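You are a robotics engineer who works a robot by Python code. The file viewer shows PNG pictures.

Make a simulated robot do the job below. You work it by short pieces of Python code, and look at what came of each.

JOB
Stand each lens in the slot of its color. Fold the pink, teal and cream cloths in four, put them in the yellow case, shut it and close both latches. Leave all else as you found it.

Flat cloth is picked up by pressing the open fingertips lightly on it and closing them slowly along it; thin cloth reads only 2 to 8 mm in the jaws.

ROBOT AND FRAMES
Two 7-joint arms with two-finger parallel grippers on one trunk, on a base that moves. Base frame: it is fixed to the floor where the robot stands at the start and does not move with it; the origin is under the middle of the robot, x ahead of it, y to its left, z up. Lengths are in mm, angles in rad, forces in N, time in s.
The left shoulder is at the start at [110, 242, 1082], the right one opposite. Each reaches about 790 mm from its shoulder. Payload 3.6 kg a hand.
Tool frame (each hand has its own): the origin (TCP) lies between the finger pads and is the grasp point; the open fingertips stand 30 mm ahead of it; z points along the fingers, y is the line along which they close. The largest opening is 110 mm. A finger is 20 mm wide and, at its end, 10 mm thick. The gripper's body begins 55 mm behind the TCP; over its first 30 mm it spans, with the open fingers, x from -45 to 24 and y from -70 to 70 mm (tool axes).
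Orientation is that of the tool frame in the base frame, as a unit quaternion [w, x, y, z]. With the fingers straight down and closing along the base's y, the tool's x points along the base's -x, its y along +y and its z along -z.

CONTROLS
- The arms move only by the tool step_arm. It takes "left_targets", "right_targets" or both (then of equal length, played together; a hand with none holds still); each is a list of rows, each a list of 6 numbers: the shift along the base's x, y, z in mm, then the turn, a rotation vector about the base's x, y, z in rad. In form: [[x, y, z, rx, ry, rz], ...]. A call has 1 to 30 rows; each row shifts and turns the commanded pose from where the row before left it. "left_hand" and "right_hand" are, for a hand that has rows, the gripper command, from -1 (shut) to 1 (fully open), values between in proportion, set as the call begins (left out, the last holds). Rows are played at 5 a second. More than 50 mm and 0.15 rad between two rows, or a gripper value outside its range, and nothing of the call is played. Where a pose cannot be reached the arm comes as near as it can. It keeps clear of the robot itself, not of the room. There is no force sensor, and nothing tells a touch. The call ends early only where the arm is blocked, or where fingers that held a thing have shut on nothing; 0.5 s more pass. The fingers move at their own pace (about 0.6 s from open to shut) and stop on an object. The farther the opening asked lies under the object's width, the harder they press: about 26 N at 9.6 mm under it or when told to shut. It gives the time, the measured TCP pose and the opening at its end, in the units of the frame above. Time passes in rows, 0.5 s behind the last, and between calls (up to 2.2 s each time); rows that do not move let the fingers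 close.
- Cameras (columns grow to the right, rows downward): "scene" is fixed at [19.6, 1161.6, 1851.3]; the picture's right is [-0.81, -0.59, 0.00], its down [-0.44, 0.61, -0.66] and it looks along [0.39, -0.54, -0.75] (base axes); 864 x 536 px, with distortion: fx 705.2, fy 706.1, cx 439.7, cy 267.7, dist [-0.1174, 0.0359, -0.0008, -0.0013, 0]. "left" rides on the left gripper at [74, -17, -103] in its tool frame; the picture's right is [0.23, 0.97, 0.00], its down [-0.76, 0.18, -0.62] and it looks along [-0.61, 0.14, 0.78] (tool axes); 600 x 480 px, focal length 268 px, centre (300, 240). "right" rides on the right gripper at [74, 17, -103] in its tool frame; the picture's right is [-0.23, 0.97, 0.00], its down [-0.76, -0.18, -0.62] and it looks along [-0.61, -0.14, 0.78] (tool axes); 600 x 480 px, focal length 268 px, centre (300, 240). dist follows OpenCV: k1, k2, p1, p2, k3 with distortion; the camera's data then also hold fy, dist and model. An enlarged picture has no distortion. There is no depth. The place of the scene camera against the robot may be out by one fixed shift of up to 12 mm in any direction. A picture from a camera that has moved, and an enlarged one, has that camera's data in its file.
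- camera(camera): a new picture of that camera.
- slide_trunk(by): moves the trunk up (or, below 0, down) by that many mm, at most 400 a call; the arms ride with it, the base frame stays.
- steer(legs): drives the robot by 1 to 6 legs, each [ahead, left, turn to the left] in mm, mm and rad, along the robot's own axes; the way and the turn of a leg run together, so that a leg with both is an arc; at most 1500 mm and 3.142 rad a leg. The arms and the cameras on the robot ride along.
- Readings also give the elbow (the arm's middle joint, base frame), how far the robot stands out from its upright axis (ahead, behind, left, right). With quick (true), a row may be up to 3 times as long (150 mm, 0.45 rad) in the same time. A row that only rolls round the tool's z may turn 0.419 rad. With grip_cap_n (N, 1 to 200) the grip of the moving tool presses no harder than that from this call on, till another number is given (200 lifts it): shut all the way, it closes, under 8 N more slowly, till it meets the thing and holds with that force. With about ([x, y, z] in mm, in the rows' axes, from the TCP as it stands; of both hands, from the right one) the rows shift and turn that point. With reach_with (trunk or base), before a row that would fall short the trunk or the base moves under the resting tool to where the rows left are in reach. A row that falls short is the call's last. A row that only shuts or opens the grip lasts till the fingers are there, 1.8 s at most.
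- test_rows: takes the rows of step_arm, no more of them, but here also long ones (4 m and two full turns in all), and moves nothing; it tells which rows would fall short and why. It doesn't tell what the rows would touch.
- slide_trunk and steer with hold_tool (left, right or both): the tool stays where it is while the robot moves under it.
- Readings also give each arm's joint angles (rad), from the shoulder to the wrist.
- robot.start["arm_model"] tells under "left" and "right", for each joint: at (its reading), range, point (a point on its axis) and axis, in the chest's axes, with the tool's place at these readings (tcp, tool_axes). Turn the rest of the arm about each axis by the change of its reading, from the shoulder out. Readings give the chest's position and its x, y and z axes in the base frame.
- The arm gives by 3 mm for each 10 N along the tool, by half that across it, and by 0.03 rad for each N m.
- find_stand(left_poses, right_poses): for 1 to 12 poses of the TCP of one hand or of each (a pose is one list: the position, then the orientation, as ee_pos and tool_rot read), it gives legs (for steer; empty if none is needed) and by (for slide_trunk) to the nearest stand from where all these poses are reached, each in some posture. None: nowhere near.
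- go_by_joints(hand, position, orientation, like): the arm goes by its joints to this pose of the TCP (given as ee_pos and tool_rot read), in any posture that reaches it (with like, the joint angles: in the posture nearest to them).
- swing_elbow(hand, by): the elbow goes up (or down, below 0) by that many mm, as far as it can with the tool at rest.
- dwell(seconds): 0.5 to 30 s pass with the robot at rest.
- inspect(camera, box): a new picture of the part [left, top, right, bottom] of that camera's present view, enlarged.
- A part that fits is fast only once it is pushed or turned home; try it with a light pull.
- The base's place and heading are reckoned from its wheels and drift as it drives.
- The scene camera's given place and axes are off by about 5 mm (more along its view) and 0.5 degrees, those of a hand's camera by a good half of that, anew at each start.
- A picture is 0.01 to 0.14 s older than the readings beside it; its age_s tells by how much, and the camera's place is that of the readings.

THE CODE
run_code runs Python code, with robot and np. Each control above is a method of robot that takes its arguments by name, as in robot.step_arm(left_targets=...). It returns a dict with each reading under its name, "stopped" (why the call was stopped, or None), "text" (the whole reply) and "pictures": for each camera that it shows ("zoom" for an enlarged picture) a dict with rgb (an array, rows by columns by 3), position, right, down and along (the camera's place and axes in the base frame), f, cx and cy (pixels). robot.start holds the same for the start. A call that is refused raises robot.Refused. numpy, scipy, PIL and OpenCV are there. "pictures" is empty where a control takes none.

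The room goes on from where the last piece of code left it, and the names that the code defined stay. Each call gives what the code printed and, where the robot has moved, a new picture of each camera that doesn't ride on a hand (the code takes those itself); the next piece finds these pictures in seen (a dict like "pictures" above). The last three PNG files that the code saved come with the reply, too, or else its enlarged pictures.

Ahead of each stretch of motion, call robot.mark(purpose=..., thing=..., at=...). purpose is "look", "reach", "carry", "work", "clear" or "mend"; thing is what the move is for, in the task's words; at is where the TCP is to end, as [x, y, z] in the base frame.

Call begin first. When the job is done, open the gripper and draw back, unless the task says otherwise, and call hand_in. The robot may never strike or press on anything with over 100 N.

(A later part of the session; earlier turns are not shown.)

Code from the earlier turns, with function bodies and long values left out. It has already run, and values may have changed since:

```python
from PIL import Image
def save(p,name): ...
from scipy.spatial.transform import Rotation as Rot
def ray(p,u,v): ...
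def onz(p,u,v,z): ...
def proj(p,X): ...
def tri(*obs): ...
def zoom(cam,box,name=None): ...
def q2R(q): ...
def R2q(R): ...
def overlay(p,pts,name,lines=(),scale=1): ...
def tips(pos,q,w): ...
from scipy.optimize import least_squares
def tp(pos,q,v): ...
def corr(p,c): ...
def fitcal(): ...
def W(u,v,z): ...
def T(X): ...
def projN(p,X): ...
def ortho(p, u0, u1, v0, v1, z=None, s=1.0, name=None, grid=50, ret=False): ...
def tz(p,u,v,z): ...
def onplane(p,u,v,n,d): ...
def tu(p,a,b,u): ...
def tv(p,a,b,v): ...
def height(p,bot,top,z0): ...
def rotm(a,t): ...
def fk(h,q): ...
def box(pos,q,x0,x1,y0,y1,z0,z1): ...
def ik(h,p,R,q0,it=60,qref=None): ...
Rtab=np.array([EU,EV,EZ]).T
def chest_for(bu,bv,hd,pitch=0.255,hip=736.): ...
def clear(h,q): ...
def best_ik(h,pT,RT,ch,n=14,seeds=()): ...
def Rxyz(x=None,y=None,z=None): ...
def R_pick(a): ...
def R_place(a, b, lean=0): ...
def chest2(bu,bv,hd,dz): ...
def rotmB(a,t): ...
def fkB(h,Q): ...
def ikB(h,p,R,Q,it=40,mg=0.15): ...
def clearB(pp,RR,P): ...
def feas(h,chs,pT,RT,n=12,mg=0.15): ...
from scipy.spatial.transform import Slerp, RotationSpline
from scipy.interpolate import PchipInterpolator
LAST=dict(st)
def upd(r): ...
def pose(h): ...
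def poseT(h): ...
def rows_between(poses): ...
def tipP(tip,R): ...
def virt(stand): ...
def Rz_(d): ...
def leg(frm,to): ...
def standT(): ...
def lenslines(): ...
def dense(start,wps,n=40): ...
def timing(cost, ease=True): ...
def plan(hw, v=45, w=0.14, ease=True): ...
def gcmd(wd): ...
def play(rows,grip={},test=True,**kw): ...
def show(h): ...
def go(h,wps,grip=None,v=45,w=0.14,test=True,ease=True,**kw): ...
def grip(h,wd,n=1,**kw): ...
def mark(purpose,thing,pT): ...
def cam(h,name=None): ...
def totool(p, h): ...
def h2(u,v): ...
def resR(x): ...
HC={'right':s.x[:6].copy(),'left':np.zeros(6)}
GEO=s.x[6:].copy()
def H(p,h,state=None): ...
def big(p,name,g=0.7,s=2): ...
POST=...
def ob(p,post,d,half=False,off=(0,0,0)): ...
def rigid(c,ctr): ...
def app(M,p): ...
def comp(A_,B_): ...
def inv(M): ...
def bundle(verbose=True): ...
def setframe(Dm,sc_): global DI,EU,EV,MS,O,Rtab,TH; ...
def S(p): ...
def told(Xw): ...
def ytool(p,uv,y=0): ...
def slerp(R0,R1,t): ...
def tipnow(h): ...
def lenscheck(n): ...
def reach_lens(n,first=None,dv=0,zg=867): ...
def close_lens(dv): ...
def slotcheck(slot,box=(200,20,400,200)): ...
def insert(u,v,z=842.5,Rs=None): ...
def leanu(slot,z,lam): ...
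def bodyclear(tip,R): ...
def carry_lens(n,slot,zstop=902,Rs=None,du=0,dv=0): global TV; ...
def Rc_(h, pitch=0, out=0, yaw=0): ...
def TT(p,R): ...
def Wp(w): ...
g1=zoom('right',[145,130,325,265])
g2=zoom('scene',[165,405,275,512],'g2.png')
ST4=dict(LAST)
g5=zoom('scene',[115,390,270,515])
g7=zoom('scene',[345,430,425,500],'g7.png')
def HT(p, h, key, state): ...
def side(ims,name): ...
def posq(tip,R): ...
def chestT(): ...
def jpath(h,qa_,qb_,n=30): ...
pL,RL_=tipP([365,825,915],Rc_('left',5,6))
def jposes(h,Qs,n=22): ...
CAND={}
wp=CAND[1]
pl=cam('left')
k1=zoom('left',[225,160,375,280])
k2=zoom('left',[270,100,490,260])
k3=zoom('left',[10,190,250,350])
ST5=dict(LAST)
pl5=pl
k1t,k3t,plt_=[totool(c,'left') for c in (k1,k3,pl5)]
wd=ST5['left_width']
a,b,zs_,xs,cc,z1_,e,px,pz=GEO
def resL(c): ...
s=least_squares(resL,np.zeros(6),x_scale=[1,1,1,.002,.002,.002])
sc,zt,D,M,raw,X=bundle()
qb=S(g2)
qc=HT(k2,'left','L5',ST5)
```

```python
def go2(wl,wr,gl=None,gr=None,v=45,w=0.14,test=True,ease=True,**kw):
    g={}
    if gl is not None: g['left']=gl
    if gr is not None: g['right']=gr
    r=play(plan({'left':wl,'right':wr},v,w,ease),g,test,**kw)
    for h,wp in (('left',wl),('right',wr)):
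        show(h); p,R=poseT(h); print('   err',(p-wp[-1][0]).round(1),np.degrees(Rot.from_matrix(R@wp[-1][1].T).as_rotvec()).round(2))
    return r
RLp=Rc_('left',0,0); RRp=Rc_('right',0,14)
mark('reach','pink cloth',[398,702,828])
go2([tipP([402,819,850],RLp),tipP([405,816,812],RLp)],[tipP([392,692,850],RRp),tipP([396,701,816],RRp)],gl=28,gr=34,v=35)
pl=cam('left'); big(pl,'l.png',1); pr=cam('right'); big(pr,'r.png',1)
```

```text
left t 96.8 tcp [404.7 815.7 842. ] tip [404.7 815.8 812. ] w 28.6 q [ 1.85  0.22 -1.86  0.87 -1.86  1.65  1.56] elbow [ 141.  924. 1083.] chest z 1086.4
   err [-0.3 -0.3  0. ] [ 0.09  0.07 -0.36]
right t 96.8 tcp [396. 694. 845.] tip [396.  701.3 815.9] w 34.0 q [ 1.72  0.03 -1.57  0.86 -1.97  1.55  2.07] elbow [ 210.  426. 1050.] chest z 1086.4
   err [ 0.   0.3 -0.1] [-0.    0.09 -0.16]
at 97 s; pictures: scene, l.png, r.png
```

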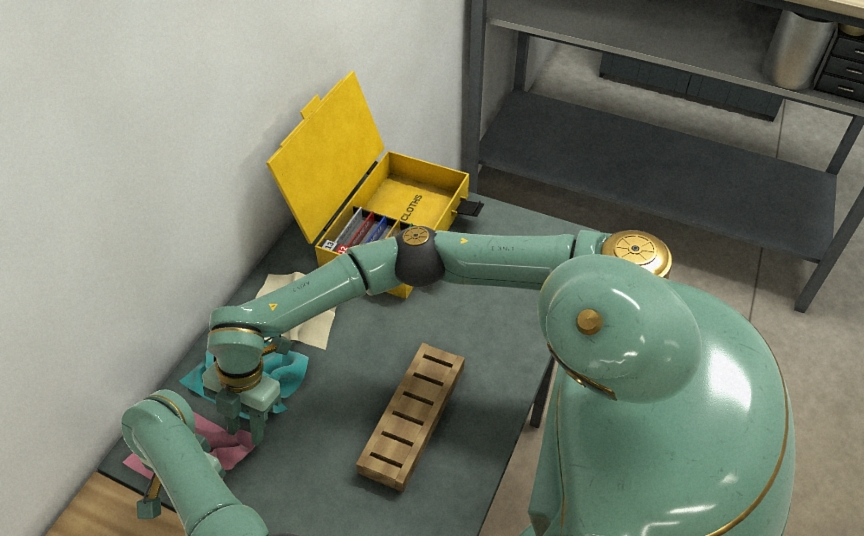

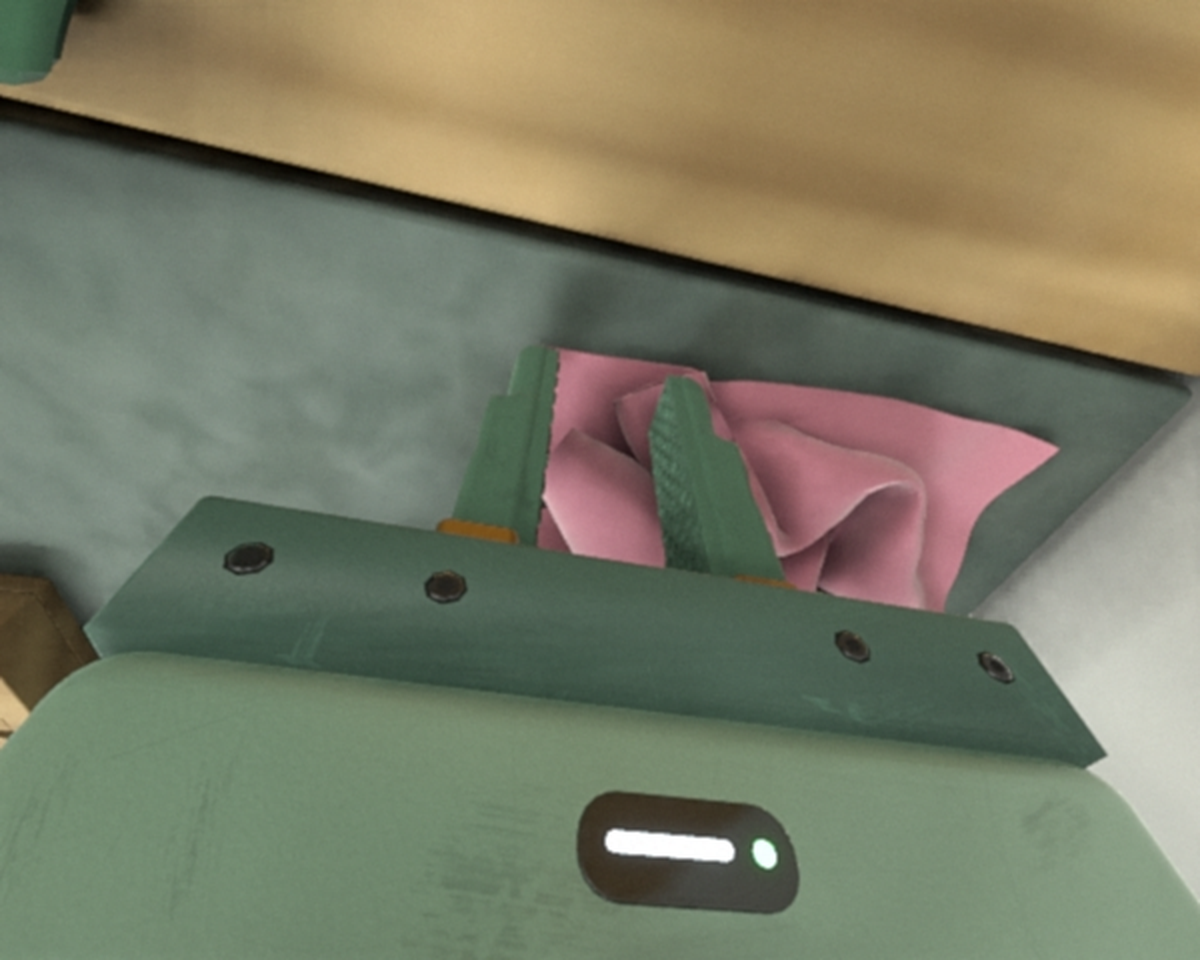

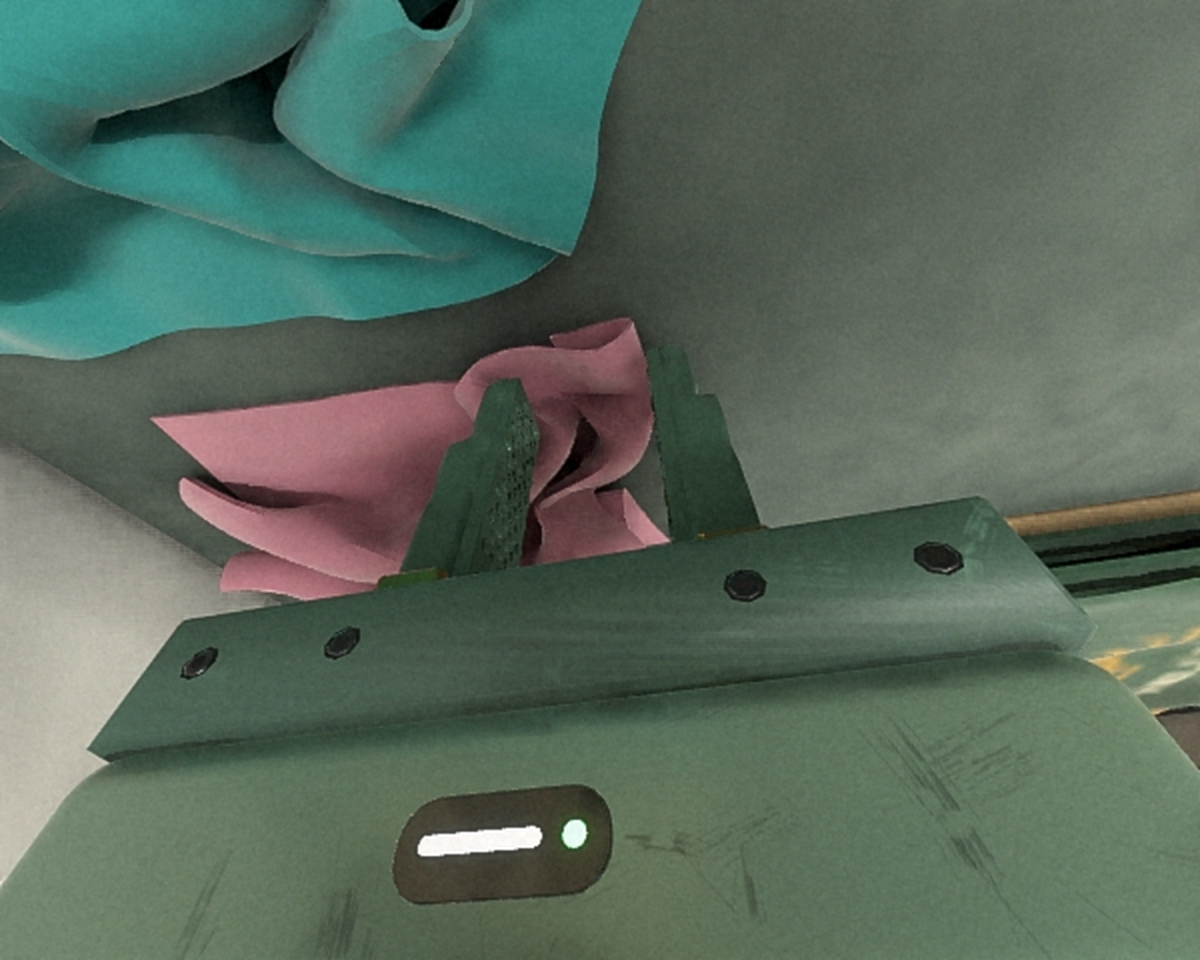

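```python
go2([tipP([405,815,796],RLp)],[tipP([396,700,798],RRp)],v=10)
a=zoom('left',[200,130,440,300]); b=zoom('right',[200,120,400,280])
side([Image.fromarray(a['rgb']),Image.fromarray(b['rgb'])],'o.png')
```

```text
left t 98.1 tcp [405.4 815.5 829. ] tip [405.5 815.5 799. ] w 27.8 q [ 1.83  0.21 -1.85  0.86 -1.87  1.62  1.58] elbow [ 141.  923. 1074.] chest z 1086.5
   err [0.4 0.5 3. ] [-0.04 -0.32  0.38]
right t 98.1 tcp [395.7 692.9 829.1] tip [395.9 700.2 800. ] w 34.0 q [ 1.7   0.03 -1.57  0.85 -1.97  1.52  2.07] elbow [ 209.  427. 1041.] chest z 1086.5
   err [-0.3  0.1  2. ] [ 0.12 -0.25 -0.2 ]
at 98 s; pictures: scene, o.png
```

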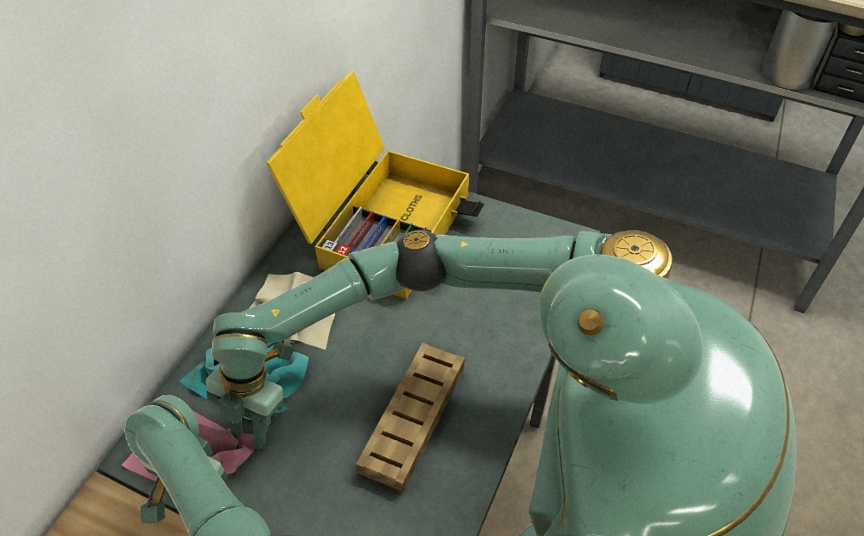

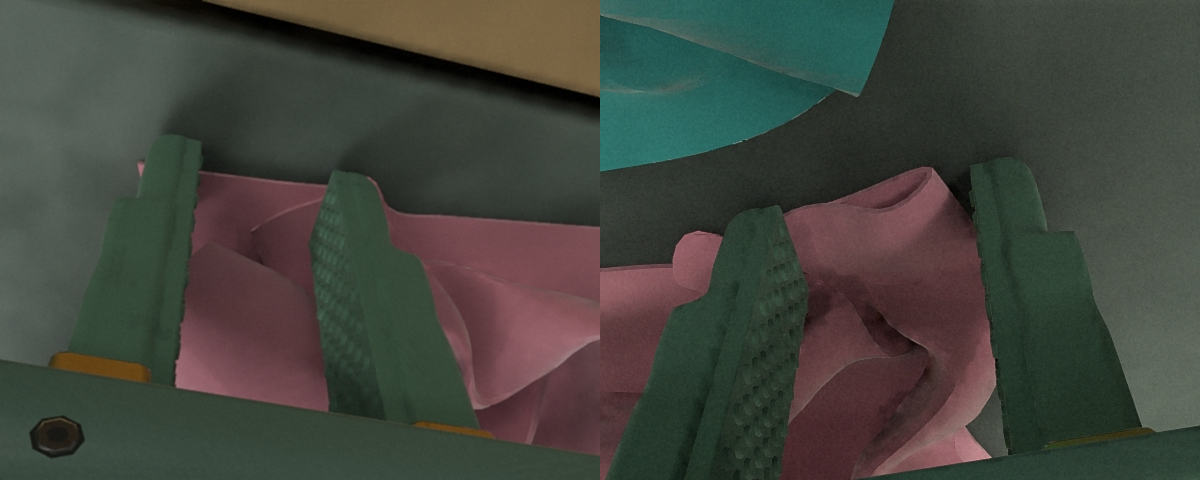

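```python
mark('work','pink cloth',[405,815,829])
Z6=[0]*6
r=upd(robot.step_arm(left_targets=[Z6],right_targets=[Z6],left_hand=-1,right_hand=-1,grip_cap_n=25)); print(r['stopped']); show('left'); show('right')
def both(box=(200,120,420,290),name='o.png'):
    a=zoom('left',box); b=zoom('right',[600-box[2],box[1],600-box[0],box[3]])
    side([Image.fromarray(a['rgb']),Image.fromarray(b['rgb'])],name); return a,b
both()
```

```text
None
left t 103.4 tcp [405.5 815.3 829.4] tip [405.9 815.3 799.4] w 0.0 q [ 1.83  0.22 -1.85  0.87 -1.87  1.61  1.59] elbow [ 141.  924. 1075.] chest z 1086.4
right t 103.4 tcp [396.4 692.2 829.6] tip [396.4 699.5 800.5] w 3.8 q [ 1.7   0.02 -1.57  0.85 -1.97  1.53  2.06] elbow [ 209.  427. 1041.] chest z 1086.4
at 103 s; pictures: scene, o.png
```

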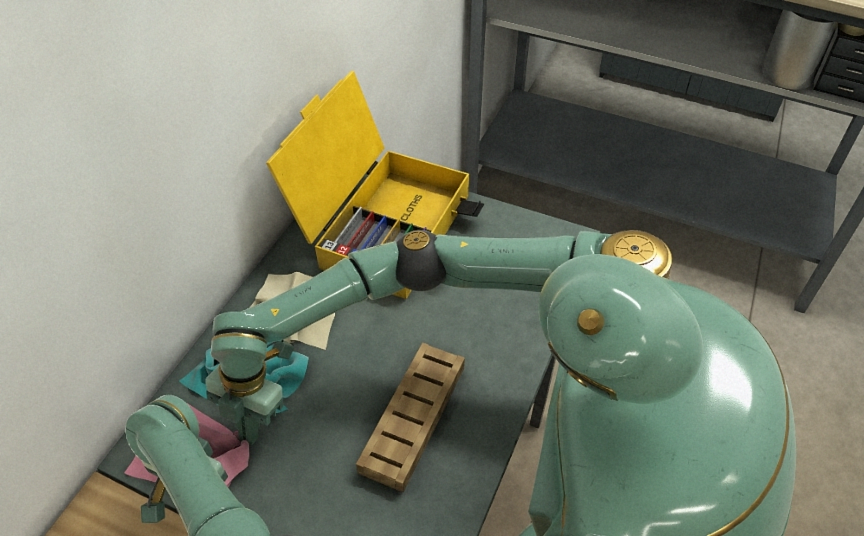

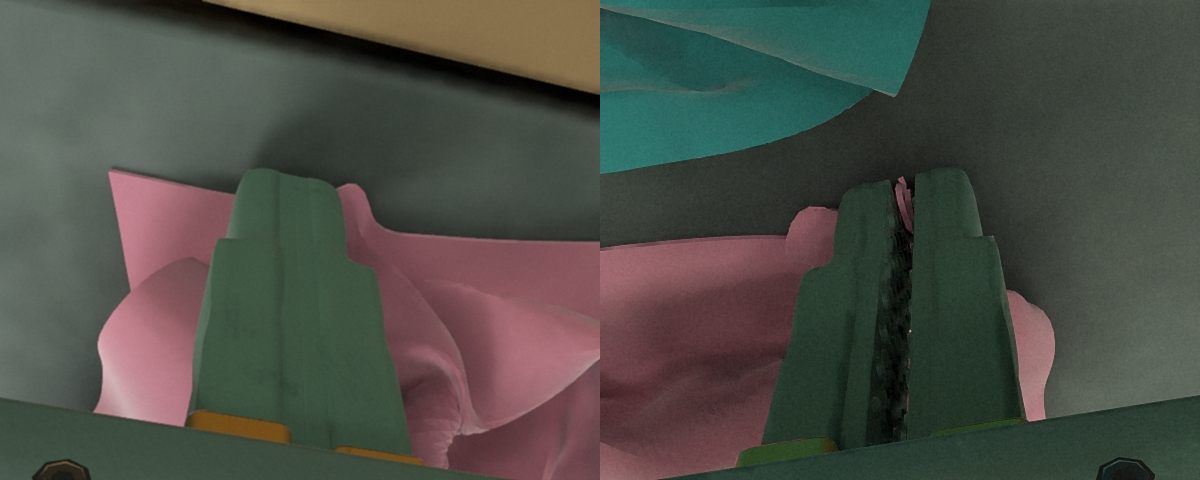

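```python
mark('work','pink cloth',[335,633,870])
go('right',[tipP([380,690,822],RRp),tipP([335,640,840],Rc_('right',0,10))],v=25)
pl=cam('left'); big(pl,'l.png',1); pr=cam('right'); big(pr,'r.png',1)
```

```text
right t 105.0 tcp [334.1 634.5 867.9] tip [334.2 639.7 838.4] w 3.8 q [ 1.79  0.32 -1.6   1.44 -2.04  1.62  2.34] elbow [ 217.  336. 1069.] chest z 1086.4
   err [-0.9 -0.3 -1.6] [ 0.03 -0.1  -0.24]
at 105 s; pictures: scene, l.png, r.png
```

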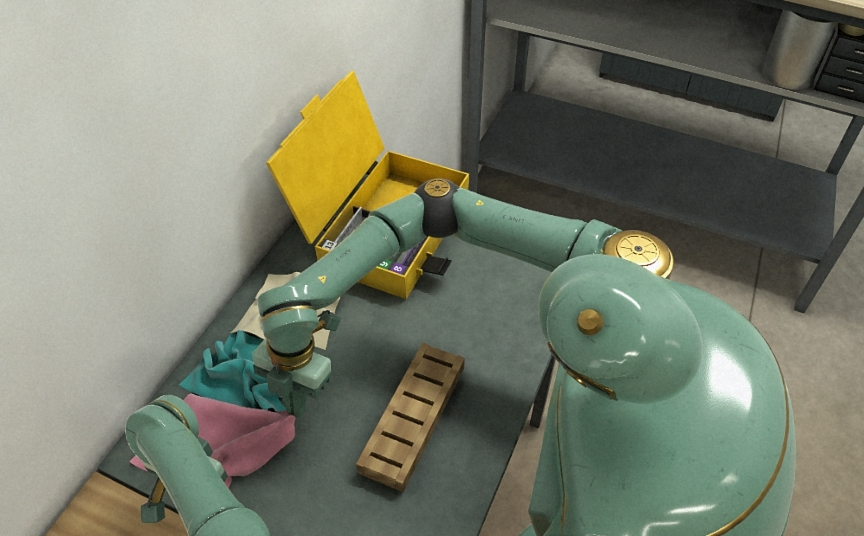

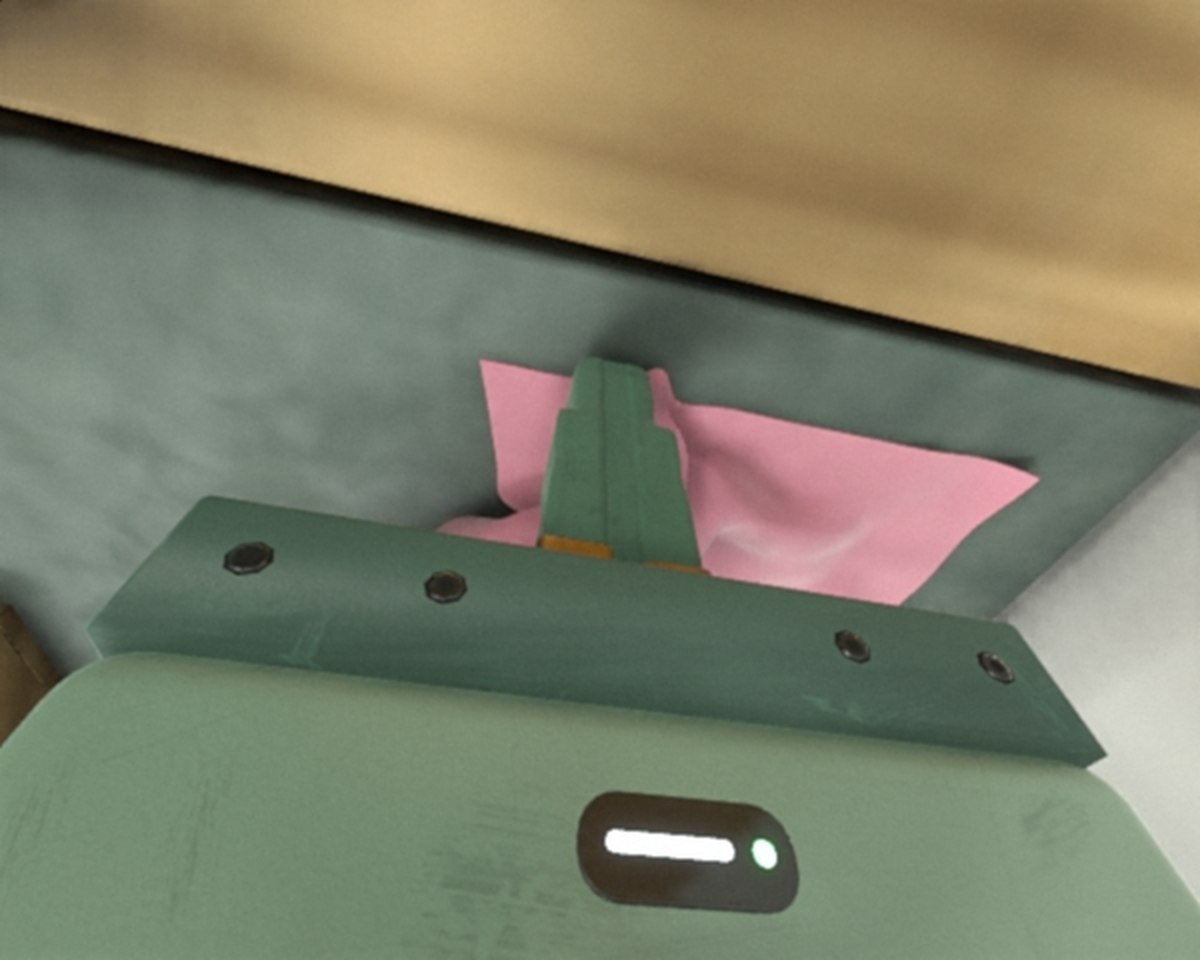

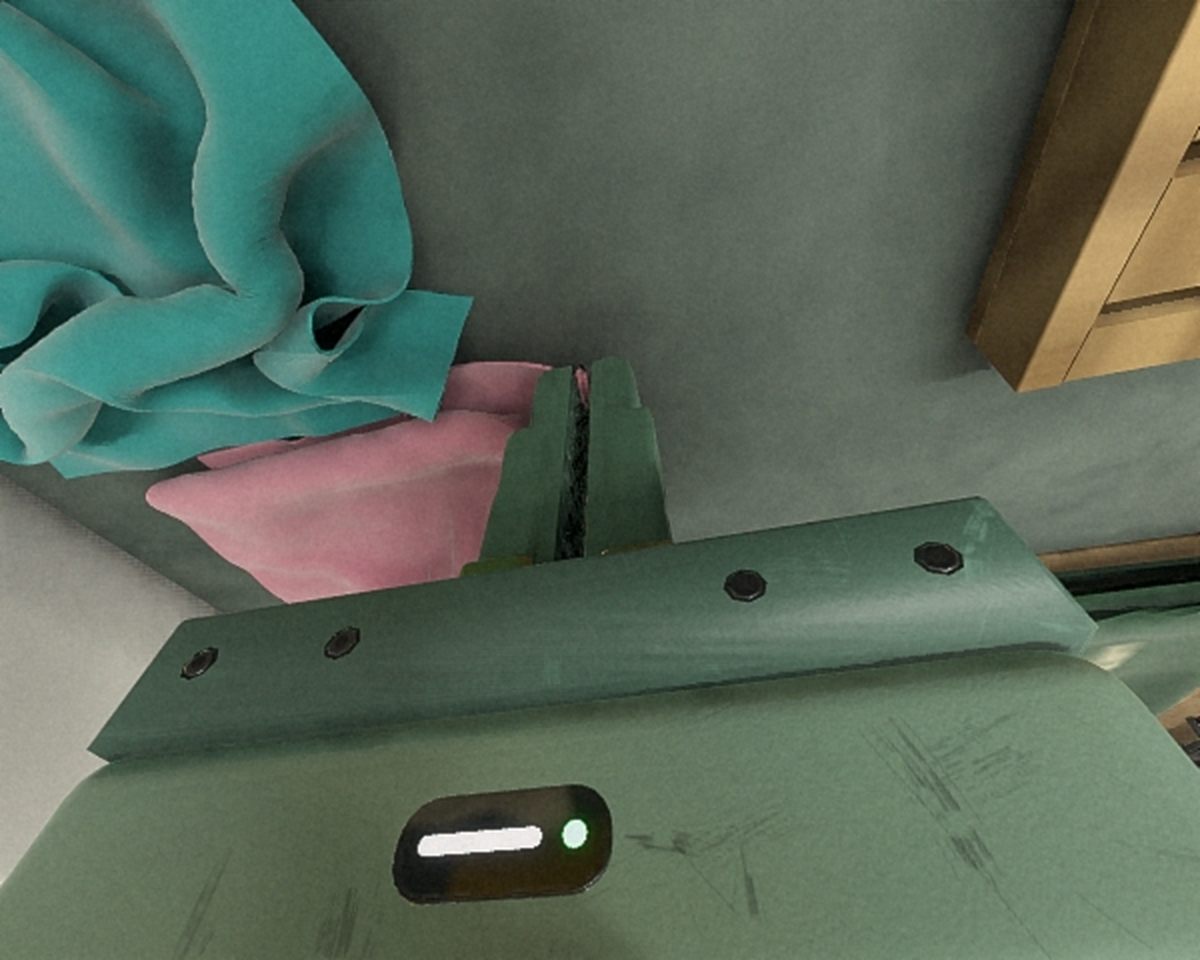

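```python
zz=zoom('scene',[125,350,325,520],'f1.png')
a=zoom('left',[210,150,400,290]); big(a,'l.png',1)
qa=H(a,'left'); print('corner',tz(qa,*h2(200,218),797))
```

```text
corner [371.19 817.17 797.  ]
at 105 s; pictures: f1.png, l.png
```

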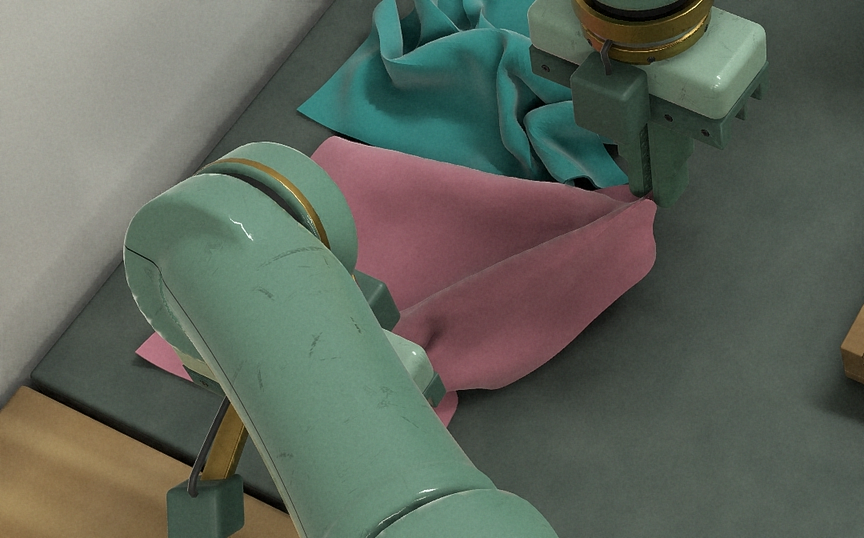

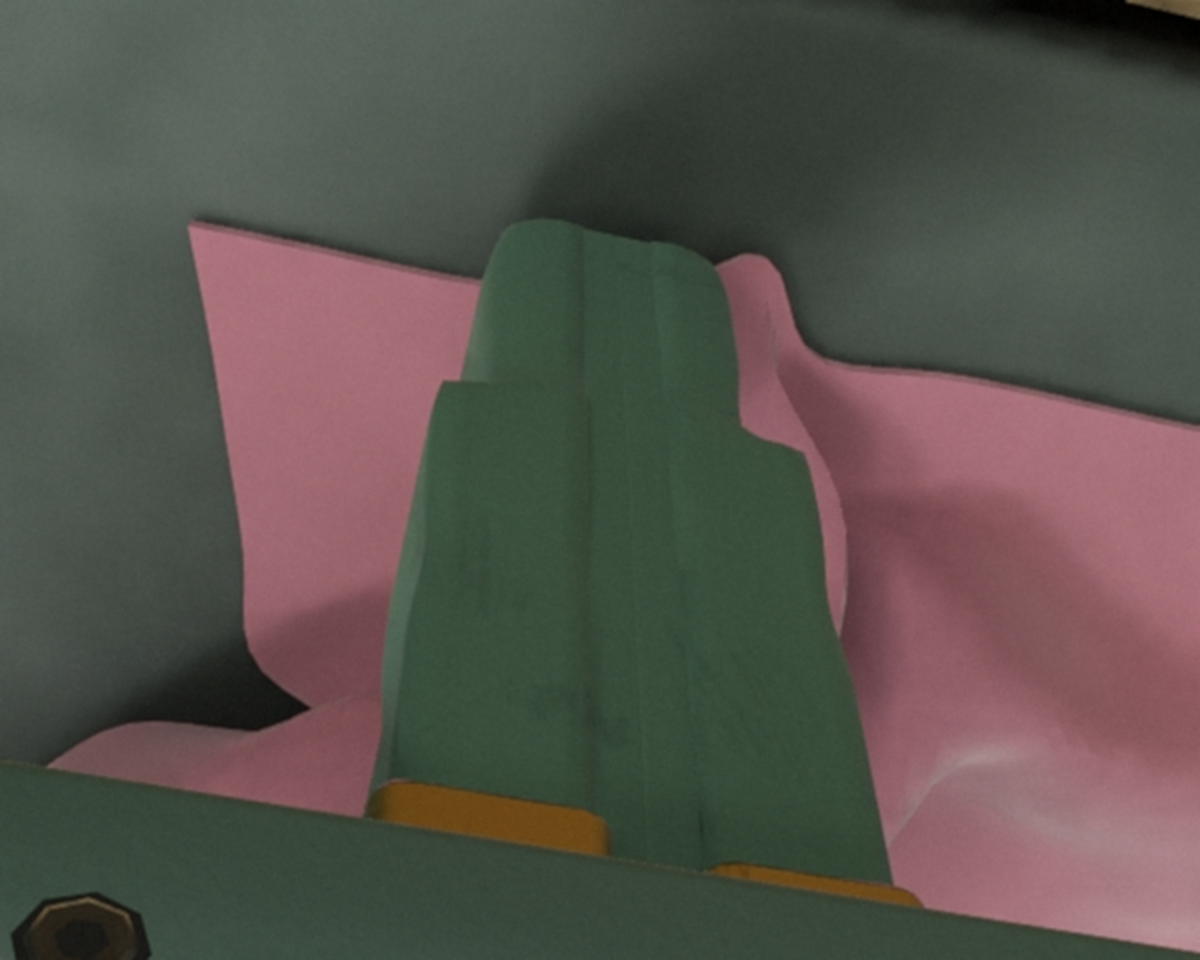

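```python
CMD={'left':(np.array([405,815,826.]),RLp),'right':None}
_poseT=poseT
def startT(h):
    p,R=_poseT(h)
    if CMD.get(h) is not None and np.linalg.norm(CMD[h][0]-p)>1.4 and np.linalg.norm(CMD[h][0]-p)<15: return CMD[h]
    return p,R
def plan(hw,v=45,w=0.14,ease=True):
    hs=list(hw); PP={};RR={}
    for h in hs:
        s=startT(h); PP[h]=np.array([s[0]]+[x[0] for x in hw[h]],float); RR[h]=Rot.from_matrix(np.array([s[1]]+[x[1] for x in hw[h]]))
    seg=np.max([np.maximum(np.linalg.norm(np.diff(PP[h],axis=0),axis=1)/v,(RR[h][1:]*RR[h][:-1].inv()).magnitude()/w) for h in hs],axis=0); seg=np.maximum(seg,1e-3)
    t=np.r_[0,np.cumsum(seg)]; tt=np.linspace(0,t[-1],600); FP={};FR={}; c=np.zeros(599)
    for h in hs:
        FP[h]=PchipInterpolator(t,PP[h]); FR[h]=Slerp(t,RR[h]); Rd=FR[h](tt)
        c=np.maximum(c,np.maximum(np.linalg.norm(np.diff(FP[h](tt),axis=0),axis=1)/v,(Rd[1:]*Rd[:-1].inv()).magnitude()/w))
    cost=np.r_[0,np.cumsum(c+1e-9)]; ts=np.clip(np.interp(timing(cost,ease),cost,tt),0,t[-1]); ts[-1]=t[-1]
    return {h:rows_between([(W(*p),Rtab@R) for p,R in zip(FP[h](ts),FR[h](ts).as_matrix())]) for h in hs}
_go,_go2=go,go2
def go(h,wps,*a,**k):
    r=_go(h,wps,*a,**k); CMD[h]=wps[-1]; return r
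def go2(wl,wr,*a,**k):
    r=_go2(wl,wr,*a,**k); CMD['left']=wl[-1]; CMD['right']=wr[-1]; return r
mark('mend','pink cloth',[407,808,826])
go('left',[tipP([405,814,816],RLp)],v=20)
go('left',[tipP([407,809,814],RLp),tipP([407,808,794],RLp)],grip=48,v=7)
a=zoom('left',[200,140,420,300]); big(a,'l.png',1)
```

```text
left t 106.0 tcp [405.4 814.6 845.6] tip [405.5 814.6 815.6] w 0.0 q [ 1.86  0.22 -1.85  0.89 -1.87  1.65  1.58] elbow [ 140.  925. 1085.] chest z 1086.4
   err [ 0.4  0.6 -0.4] [ 0.12 -0.34  0.06]
left t 107.6 tcp [407.  807.8 827.8] tip [406.8 807.7 797.8] w 48.1 q [ 1.82  0.18 -1.85  0.81 -1.86  1.63  1.56] elbow [ 143.  912. 1072.] chest z 1086.5
   err [ 0.  -0.2  3.8] [-0.12  0.34  0.22]
at 108 s; pictures: scene, l.png
```

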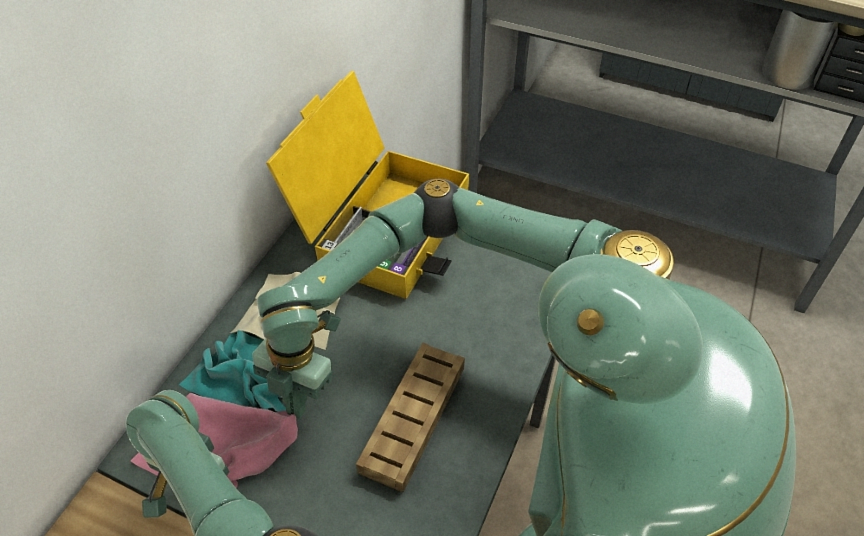

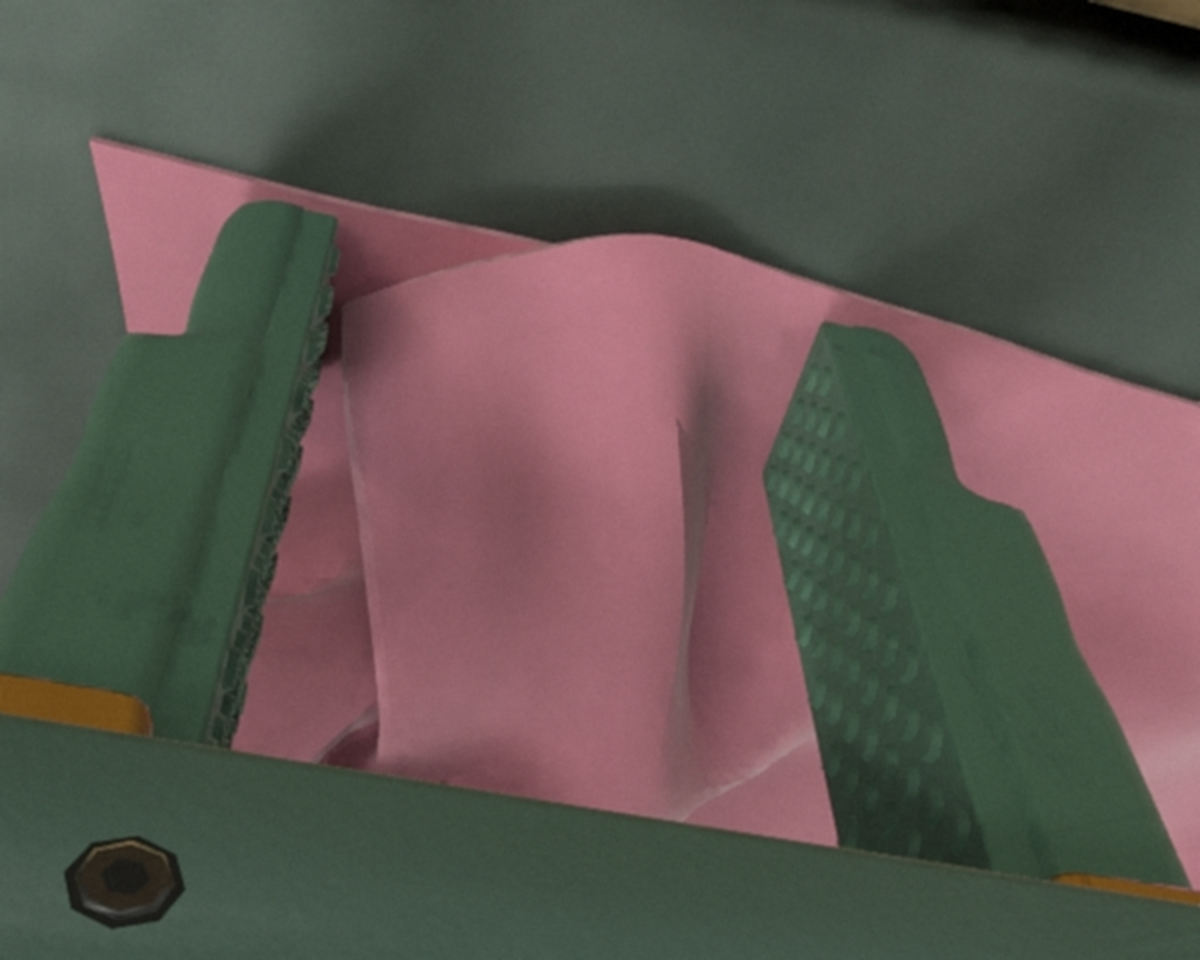

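```python
mark('work','pink cloth',[407,808,828])
grip('left',0,grip_cap_n=25); show('left')
if LAST['left_width']>0.8:
    mark('work','pink cloth',[280,835,1040])
    go2([tipP([385,820,870],Rc_('left',3,0)),tipP([290,832,1010],Rc_('left',15,3))],[tipP([340,630,890],Rc_('right',3,8)),tipP([290,630,1030],Rc_('right',15,3))],v=35)
pl=cam('left'); pr=cam('right'); side([Image.fromarray(pl['rgb']),Image.fromarray(pr['rgb'])],'o.png')
zz=zoom('scene',[125,300,425,536],'f1.png')
```

```text
left width 4.1
left t 109.3 tcp [407.  807.8 827.8] tip [406.9 807.9 797.8] w 4.1 q [ 1.82  0.18 -1.85  0.82 -1.86  1.63  1.57] elbow [ 143.  913. 1072.] chest z 1086.4
left t 112.3 tcp [ 282.2  833.6 1038.6] tip [ 289.9  832.  1009.6] w 4.1 q [ 2.3   0.72 -1.74  1.8  -1.9   1.73  1.96] elbow [  39. 1056. 1192.] chest z 1084.9
   err [-0.   0.  -0.3] [-0.07  0.14 -0.02]
right t 112.3 tcp [ 282.6  628.5 1058.9] tip [ 290.3  630.  1030. ] w 3.8 q [ 2.24  0.31 -1.56  1.67 -2.05  1.95  2.43] elbow [ 193.  335. 1205.] chest z 1084.9
   err [ 0.3  0.1 -0. ] [-0.29  0.02  0.32]
at 115 s; pictures: scene, o.png, f1.png
```

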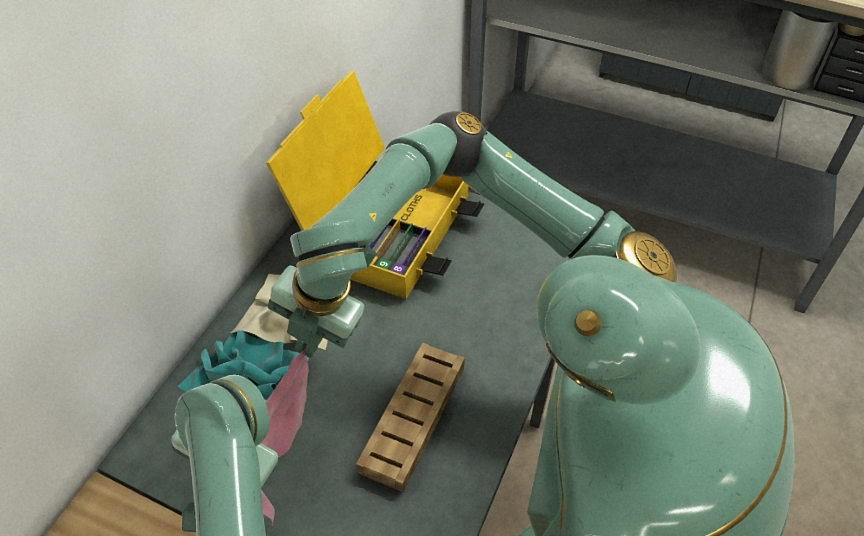

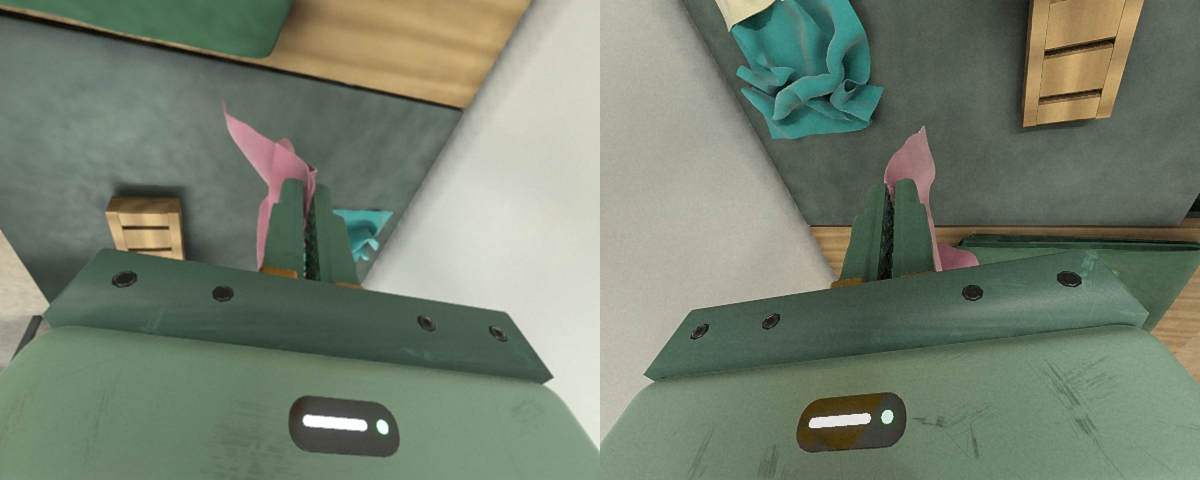

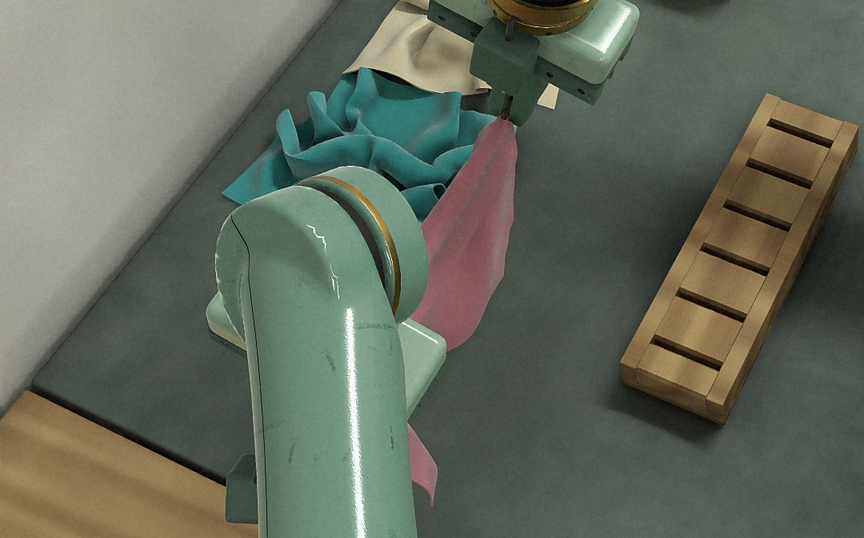

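```python
a=zoom('left',[190,80,370,280]); big(a,'l.png',1); b=zoom('right',[240,100,400,280]); big(b,'r.png',1)
zz=zoom('scene',[230,340,340,536],'f1.png')
print(T(a['position']),T(b['position']))
```

```text
[ 241.56  912.69 1128.9 ] [ 241.35  550.13 1149.  ]
at 115 s; pictures: l.png, r.png, f1.png
```

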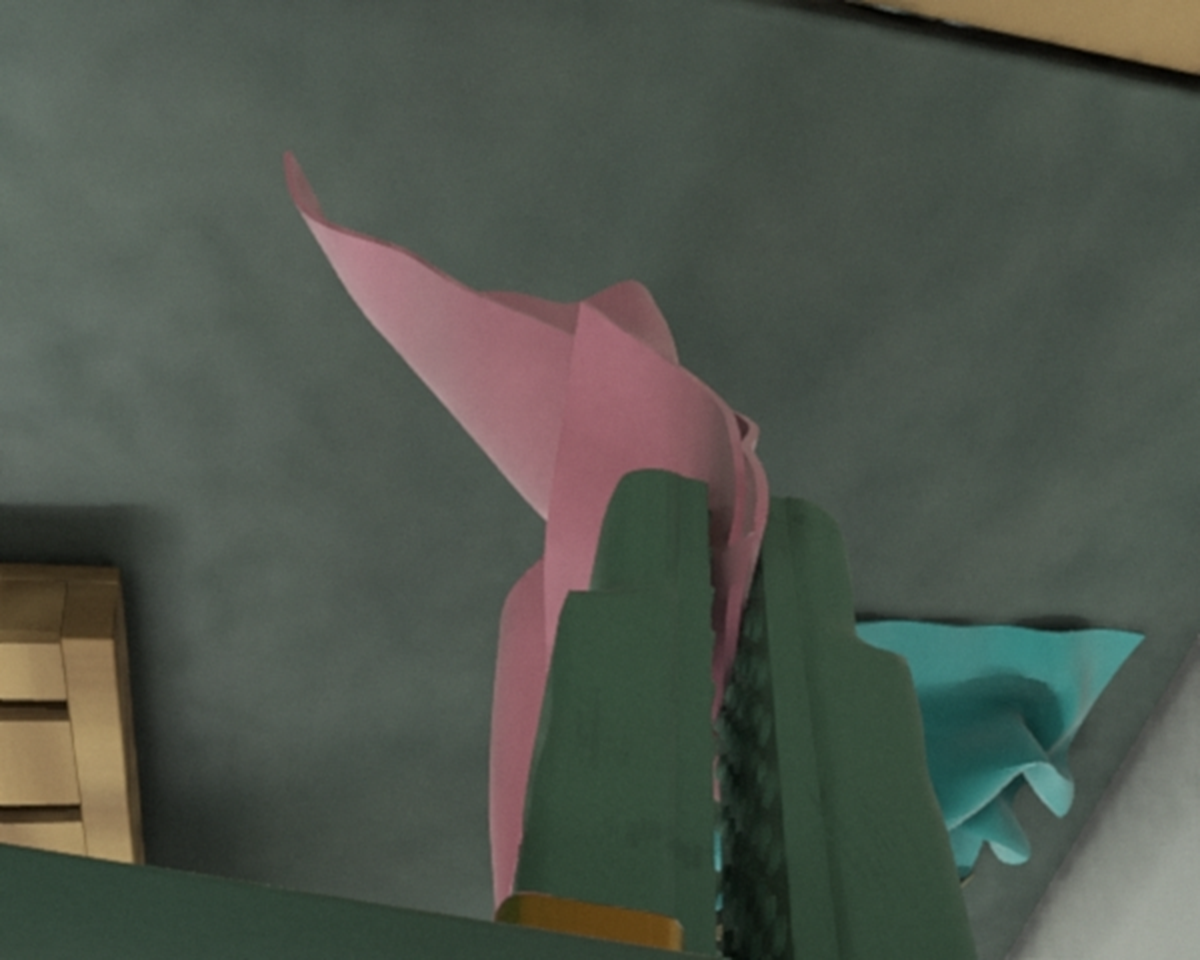

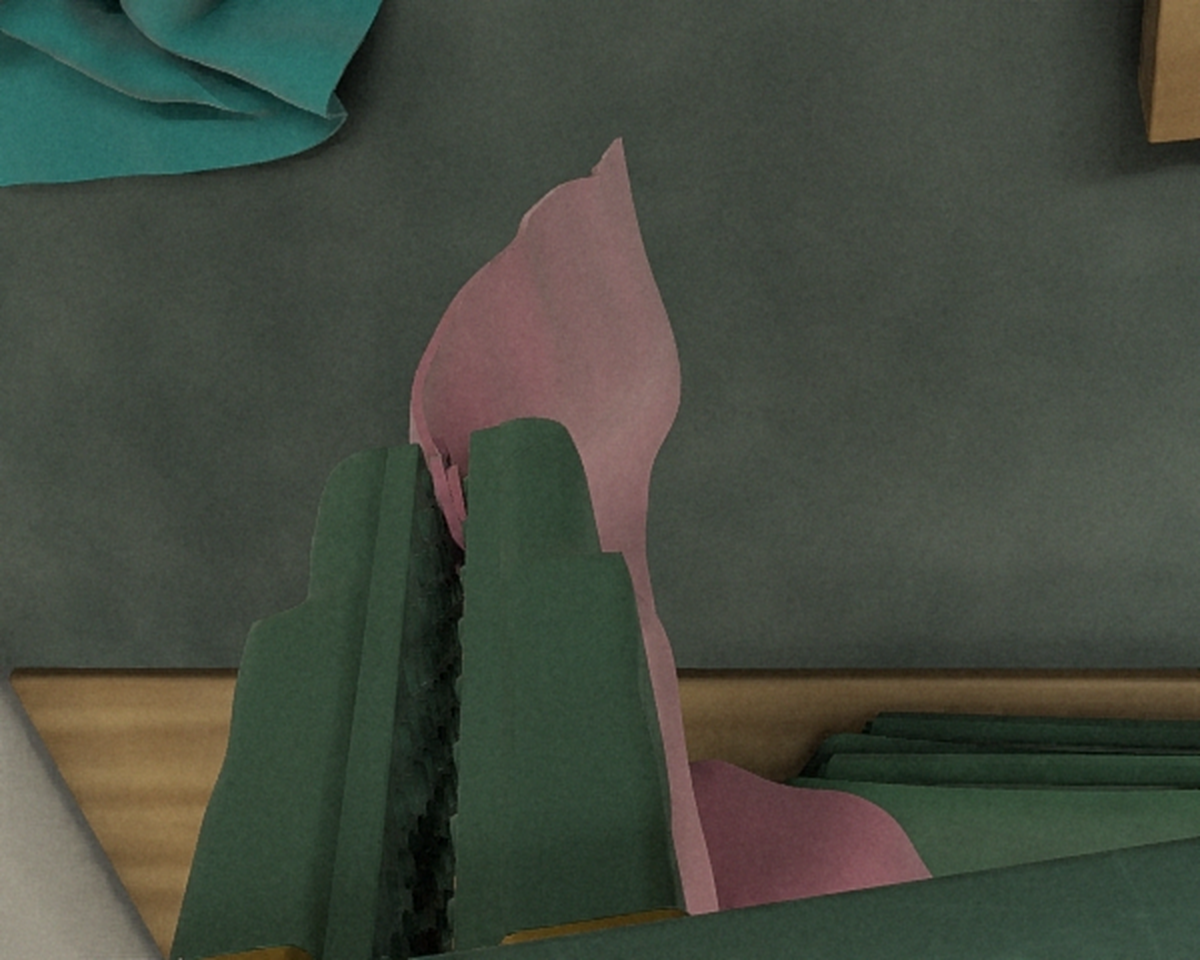

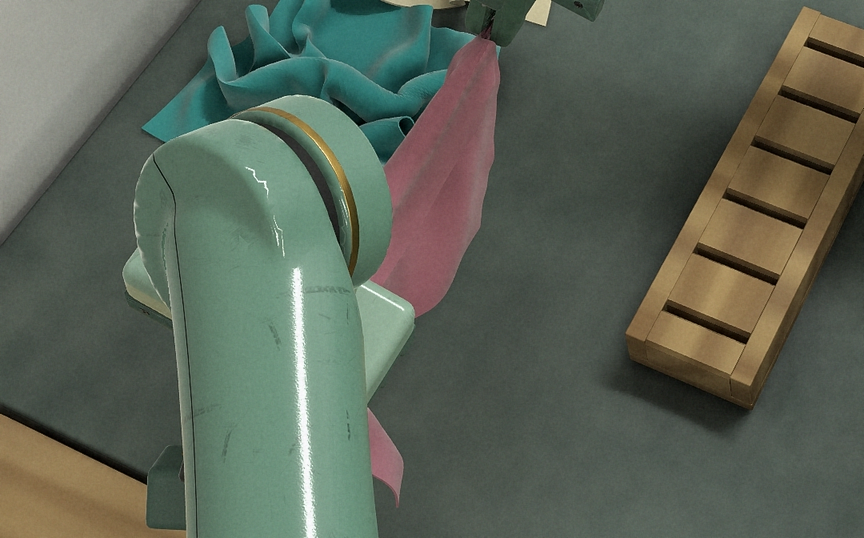

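```python
qa=H(a,'left'); qb=H(b,'right'); qs=S(zz)
Xp,e=tri((qa,*h2(288,150)),(qs,398,507)); print('BL',T(Xp),e)
for z in (800,820,840,860,880,900):
    Xp=onz(qb,*h2(620,138),z); print(z,T(Xp),proj(qs,Xp),proj(qa,Xp)*2)
```

```text
BL [245.28 833.53 903.85] [0.8, 0.8]
800 [325.03 676.47 800.  ] [457.5  281.52] [535.65 592.62]
820 [320.09 669.35 820.  ] [465.88 258.66] [526.28 649.46]
840 [315.14 662.24 840.  ] [474.43 235.3 ] [516.38 709.47]
860 [310.19 655.12 860.  ] [483.18 211.42] [505.91 772.93]
880 [305.25 648.01 880.  ] [492.12 187.02] [494.82 840.16]
900 [300.3  640.89 900.  ] [501.27 162.06] [483.06 911.48]
at 115 s; pictures: none, as the robot has not moved
```

```python
mark('work','pink cloth',[392,836,850])
go2([tipP([250,836,960],Rc_('left',10,2)),tipP([300,837,885],Rc_('left',6,1)),tipP([392,836,822],Rc_('left',3,0))],
    [tipP([258,628,975],Rc_('right',10,3)),tipP([303,627,900],Rc_('right',6,3)),tipP([392,628,842],Rc_('right',3,3))],v=25)
def views(box=(170,340,400,536),hb=None):
    global pl,pr,zz
    pl=cam('left'); pr=cam('right'); side([Image.fromarray(pl['rgb']),Image.fromarray(pr['rgb'])],'o.png')
    zz=zoom('scene',box,'f1.png')
views()
```

```text
left t 118.8 tcp [390.9 836.6 852. ] tip [392.5 836.7 822. ] w 4.1 q [ 1.9   0.35 -1.87  1.09 -1.87  1.58  1.68] elbow [ 126.  965. 1096.] chest z 1086.3
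   err [0.5 0.6 0. ] [ 0.05 -0.03  0.06]
right t 118.8 tcp [389.8 625.8 871.6] tip [391.5 627.4 841.7] w 3.8 q [ 1.85  0.19 -1.68  1.14 -2.05  1.7   2.14] elbow [ 219.  376. 1085.] chest z 1086.3
   err [-0.6 -0.6 -0.3] [-0.03 -0.21 -0.1 ]
at 119 s; pictures: scene, o.png, f1.png
```

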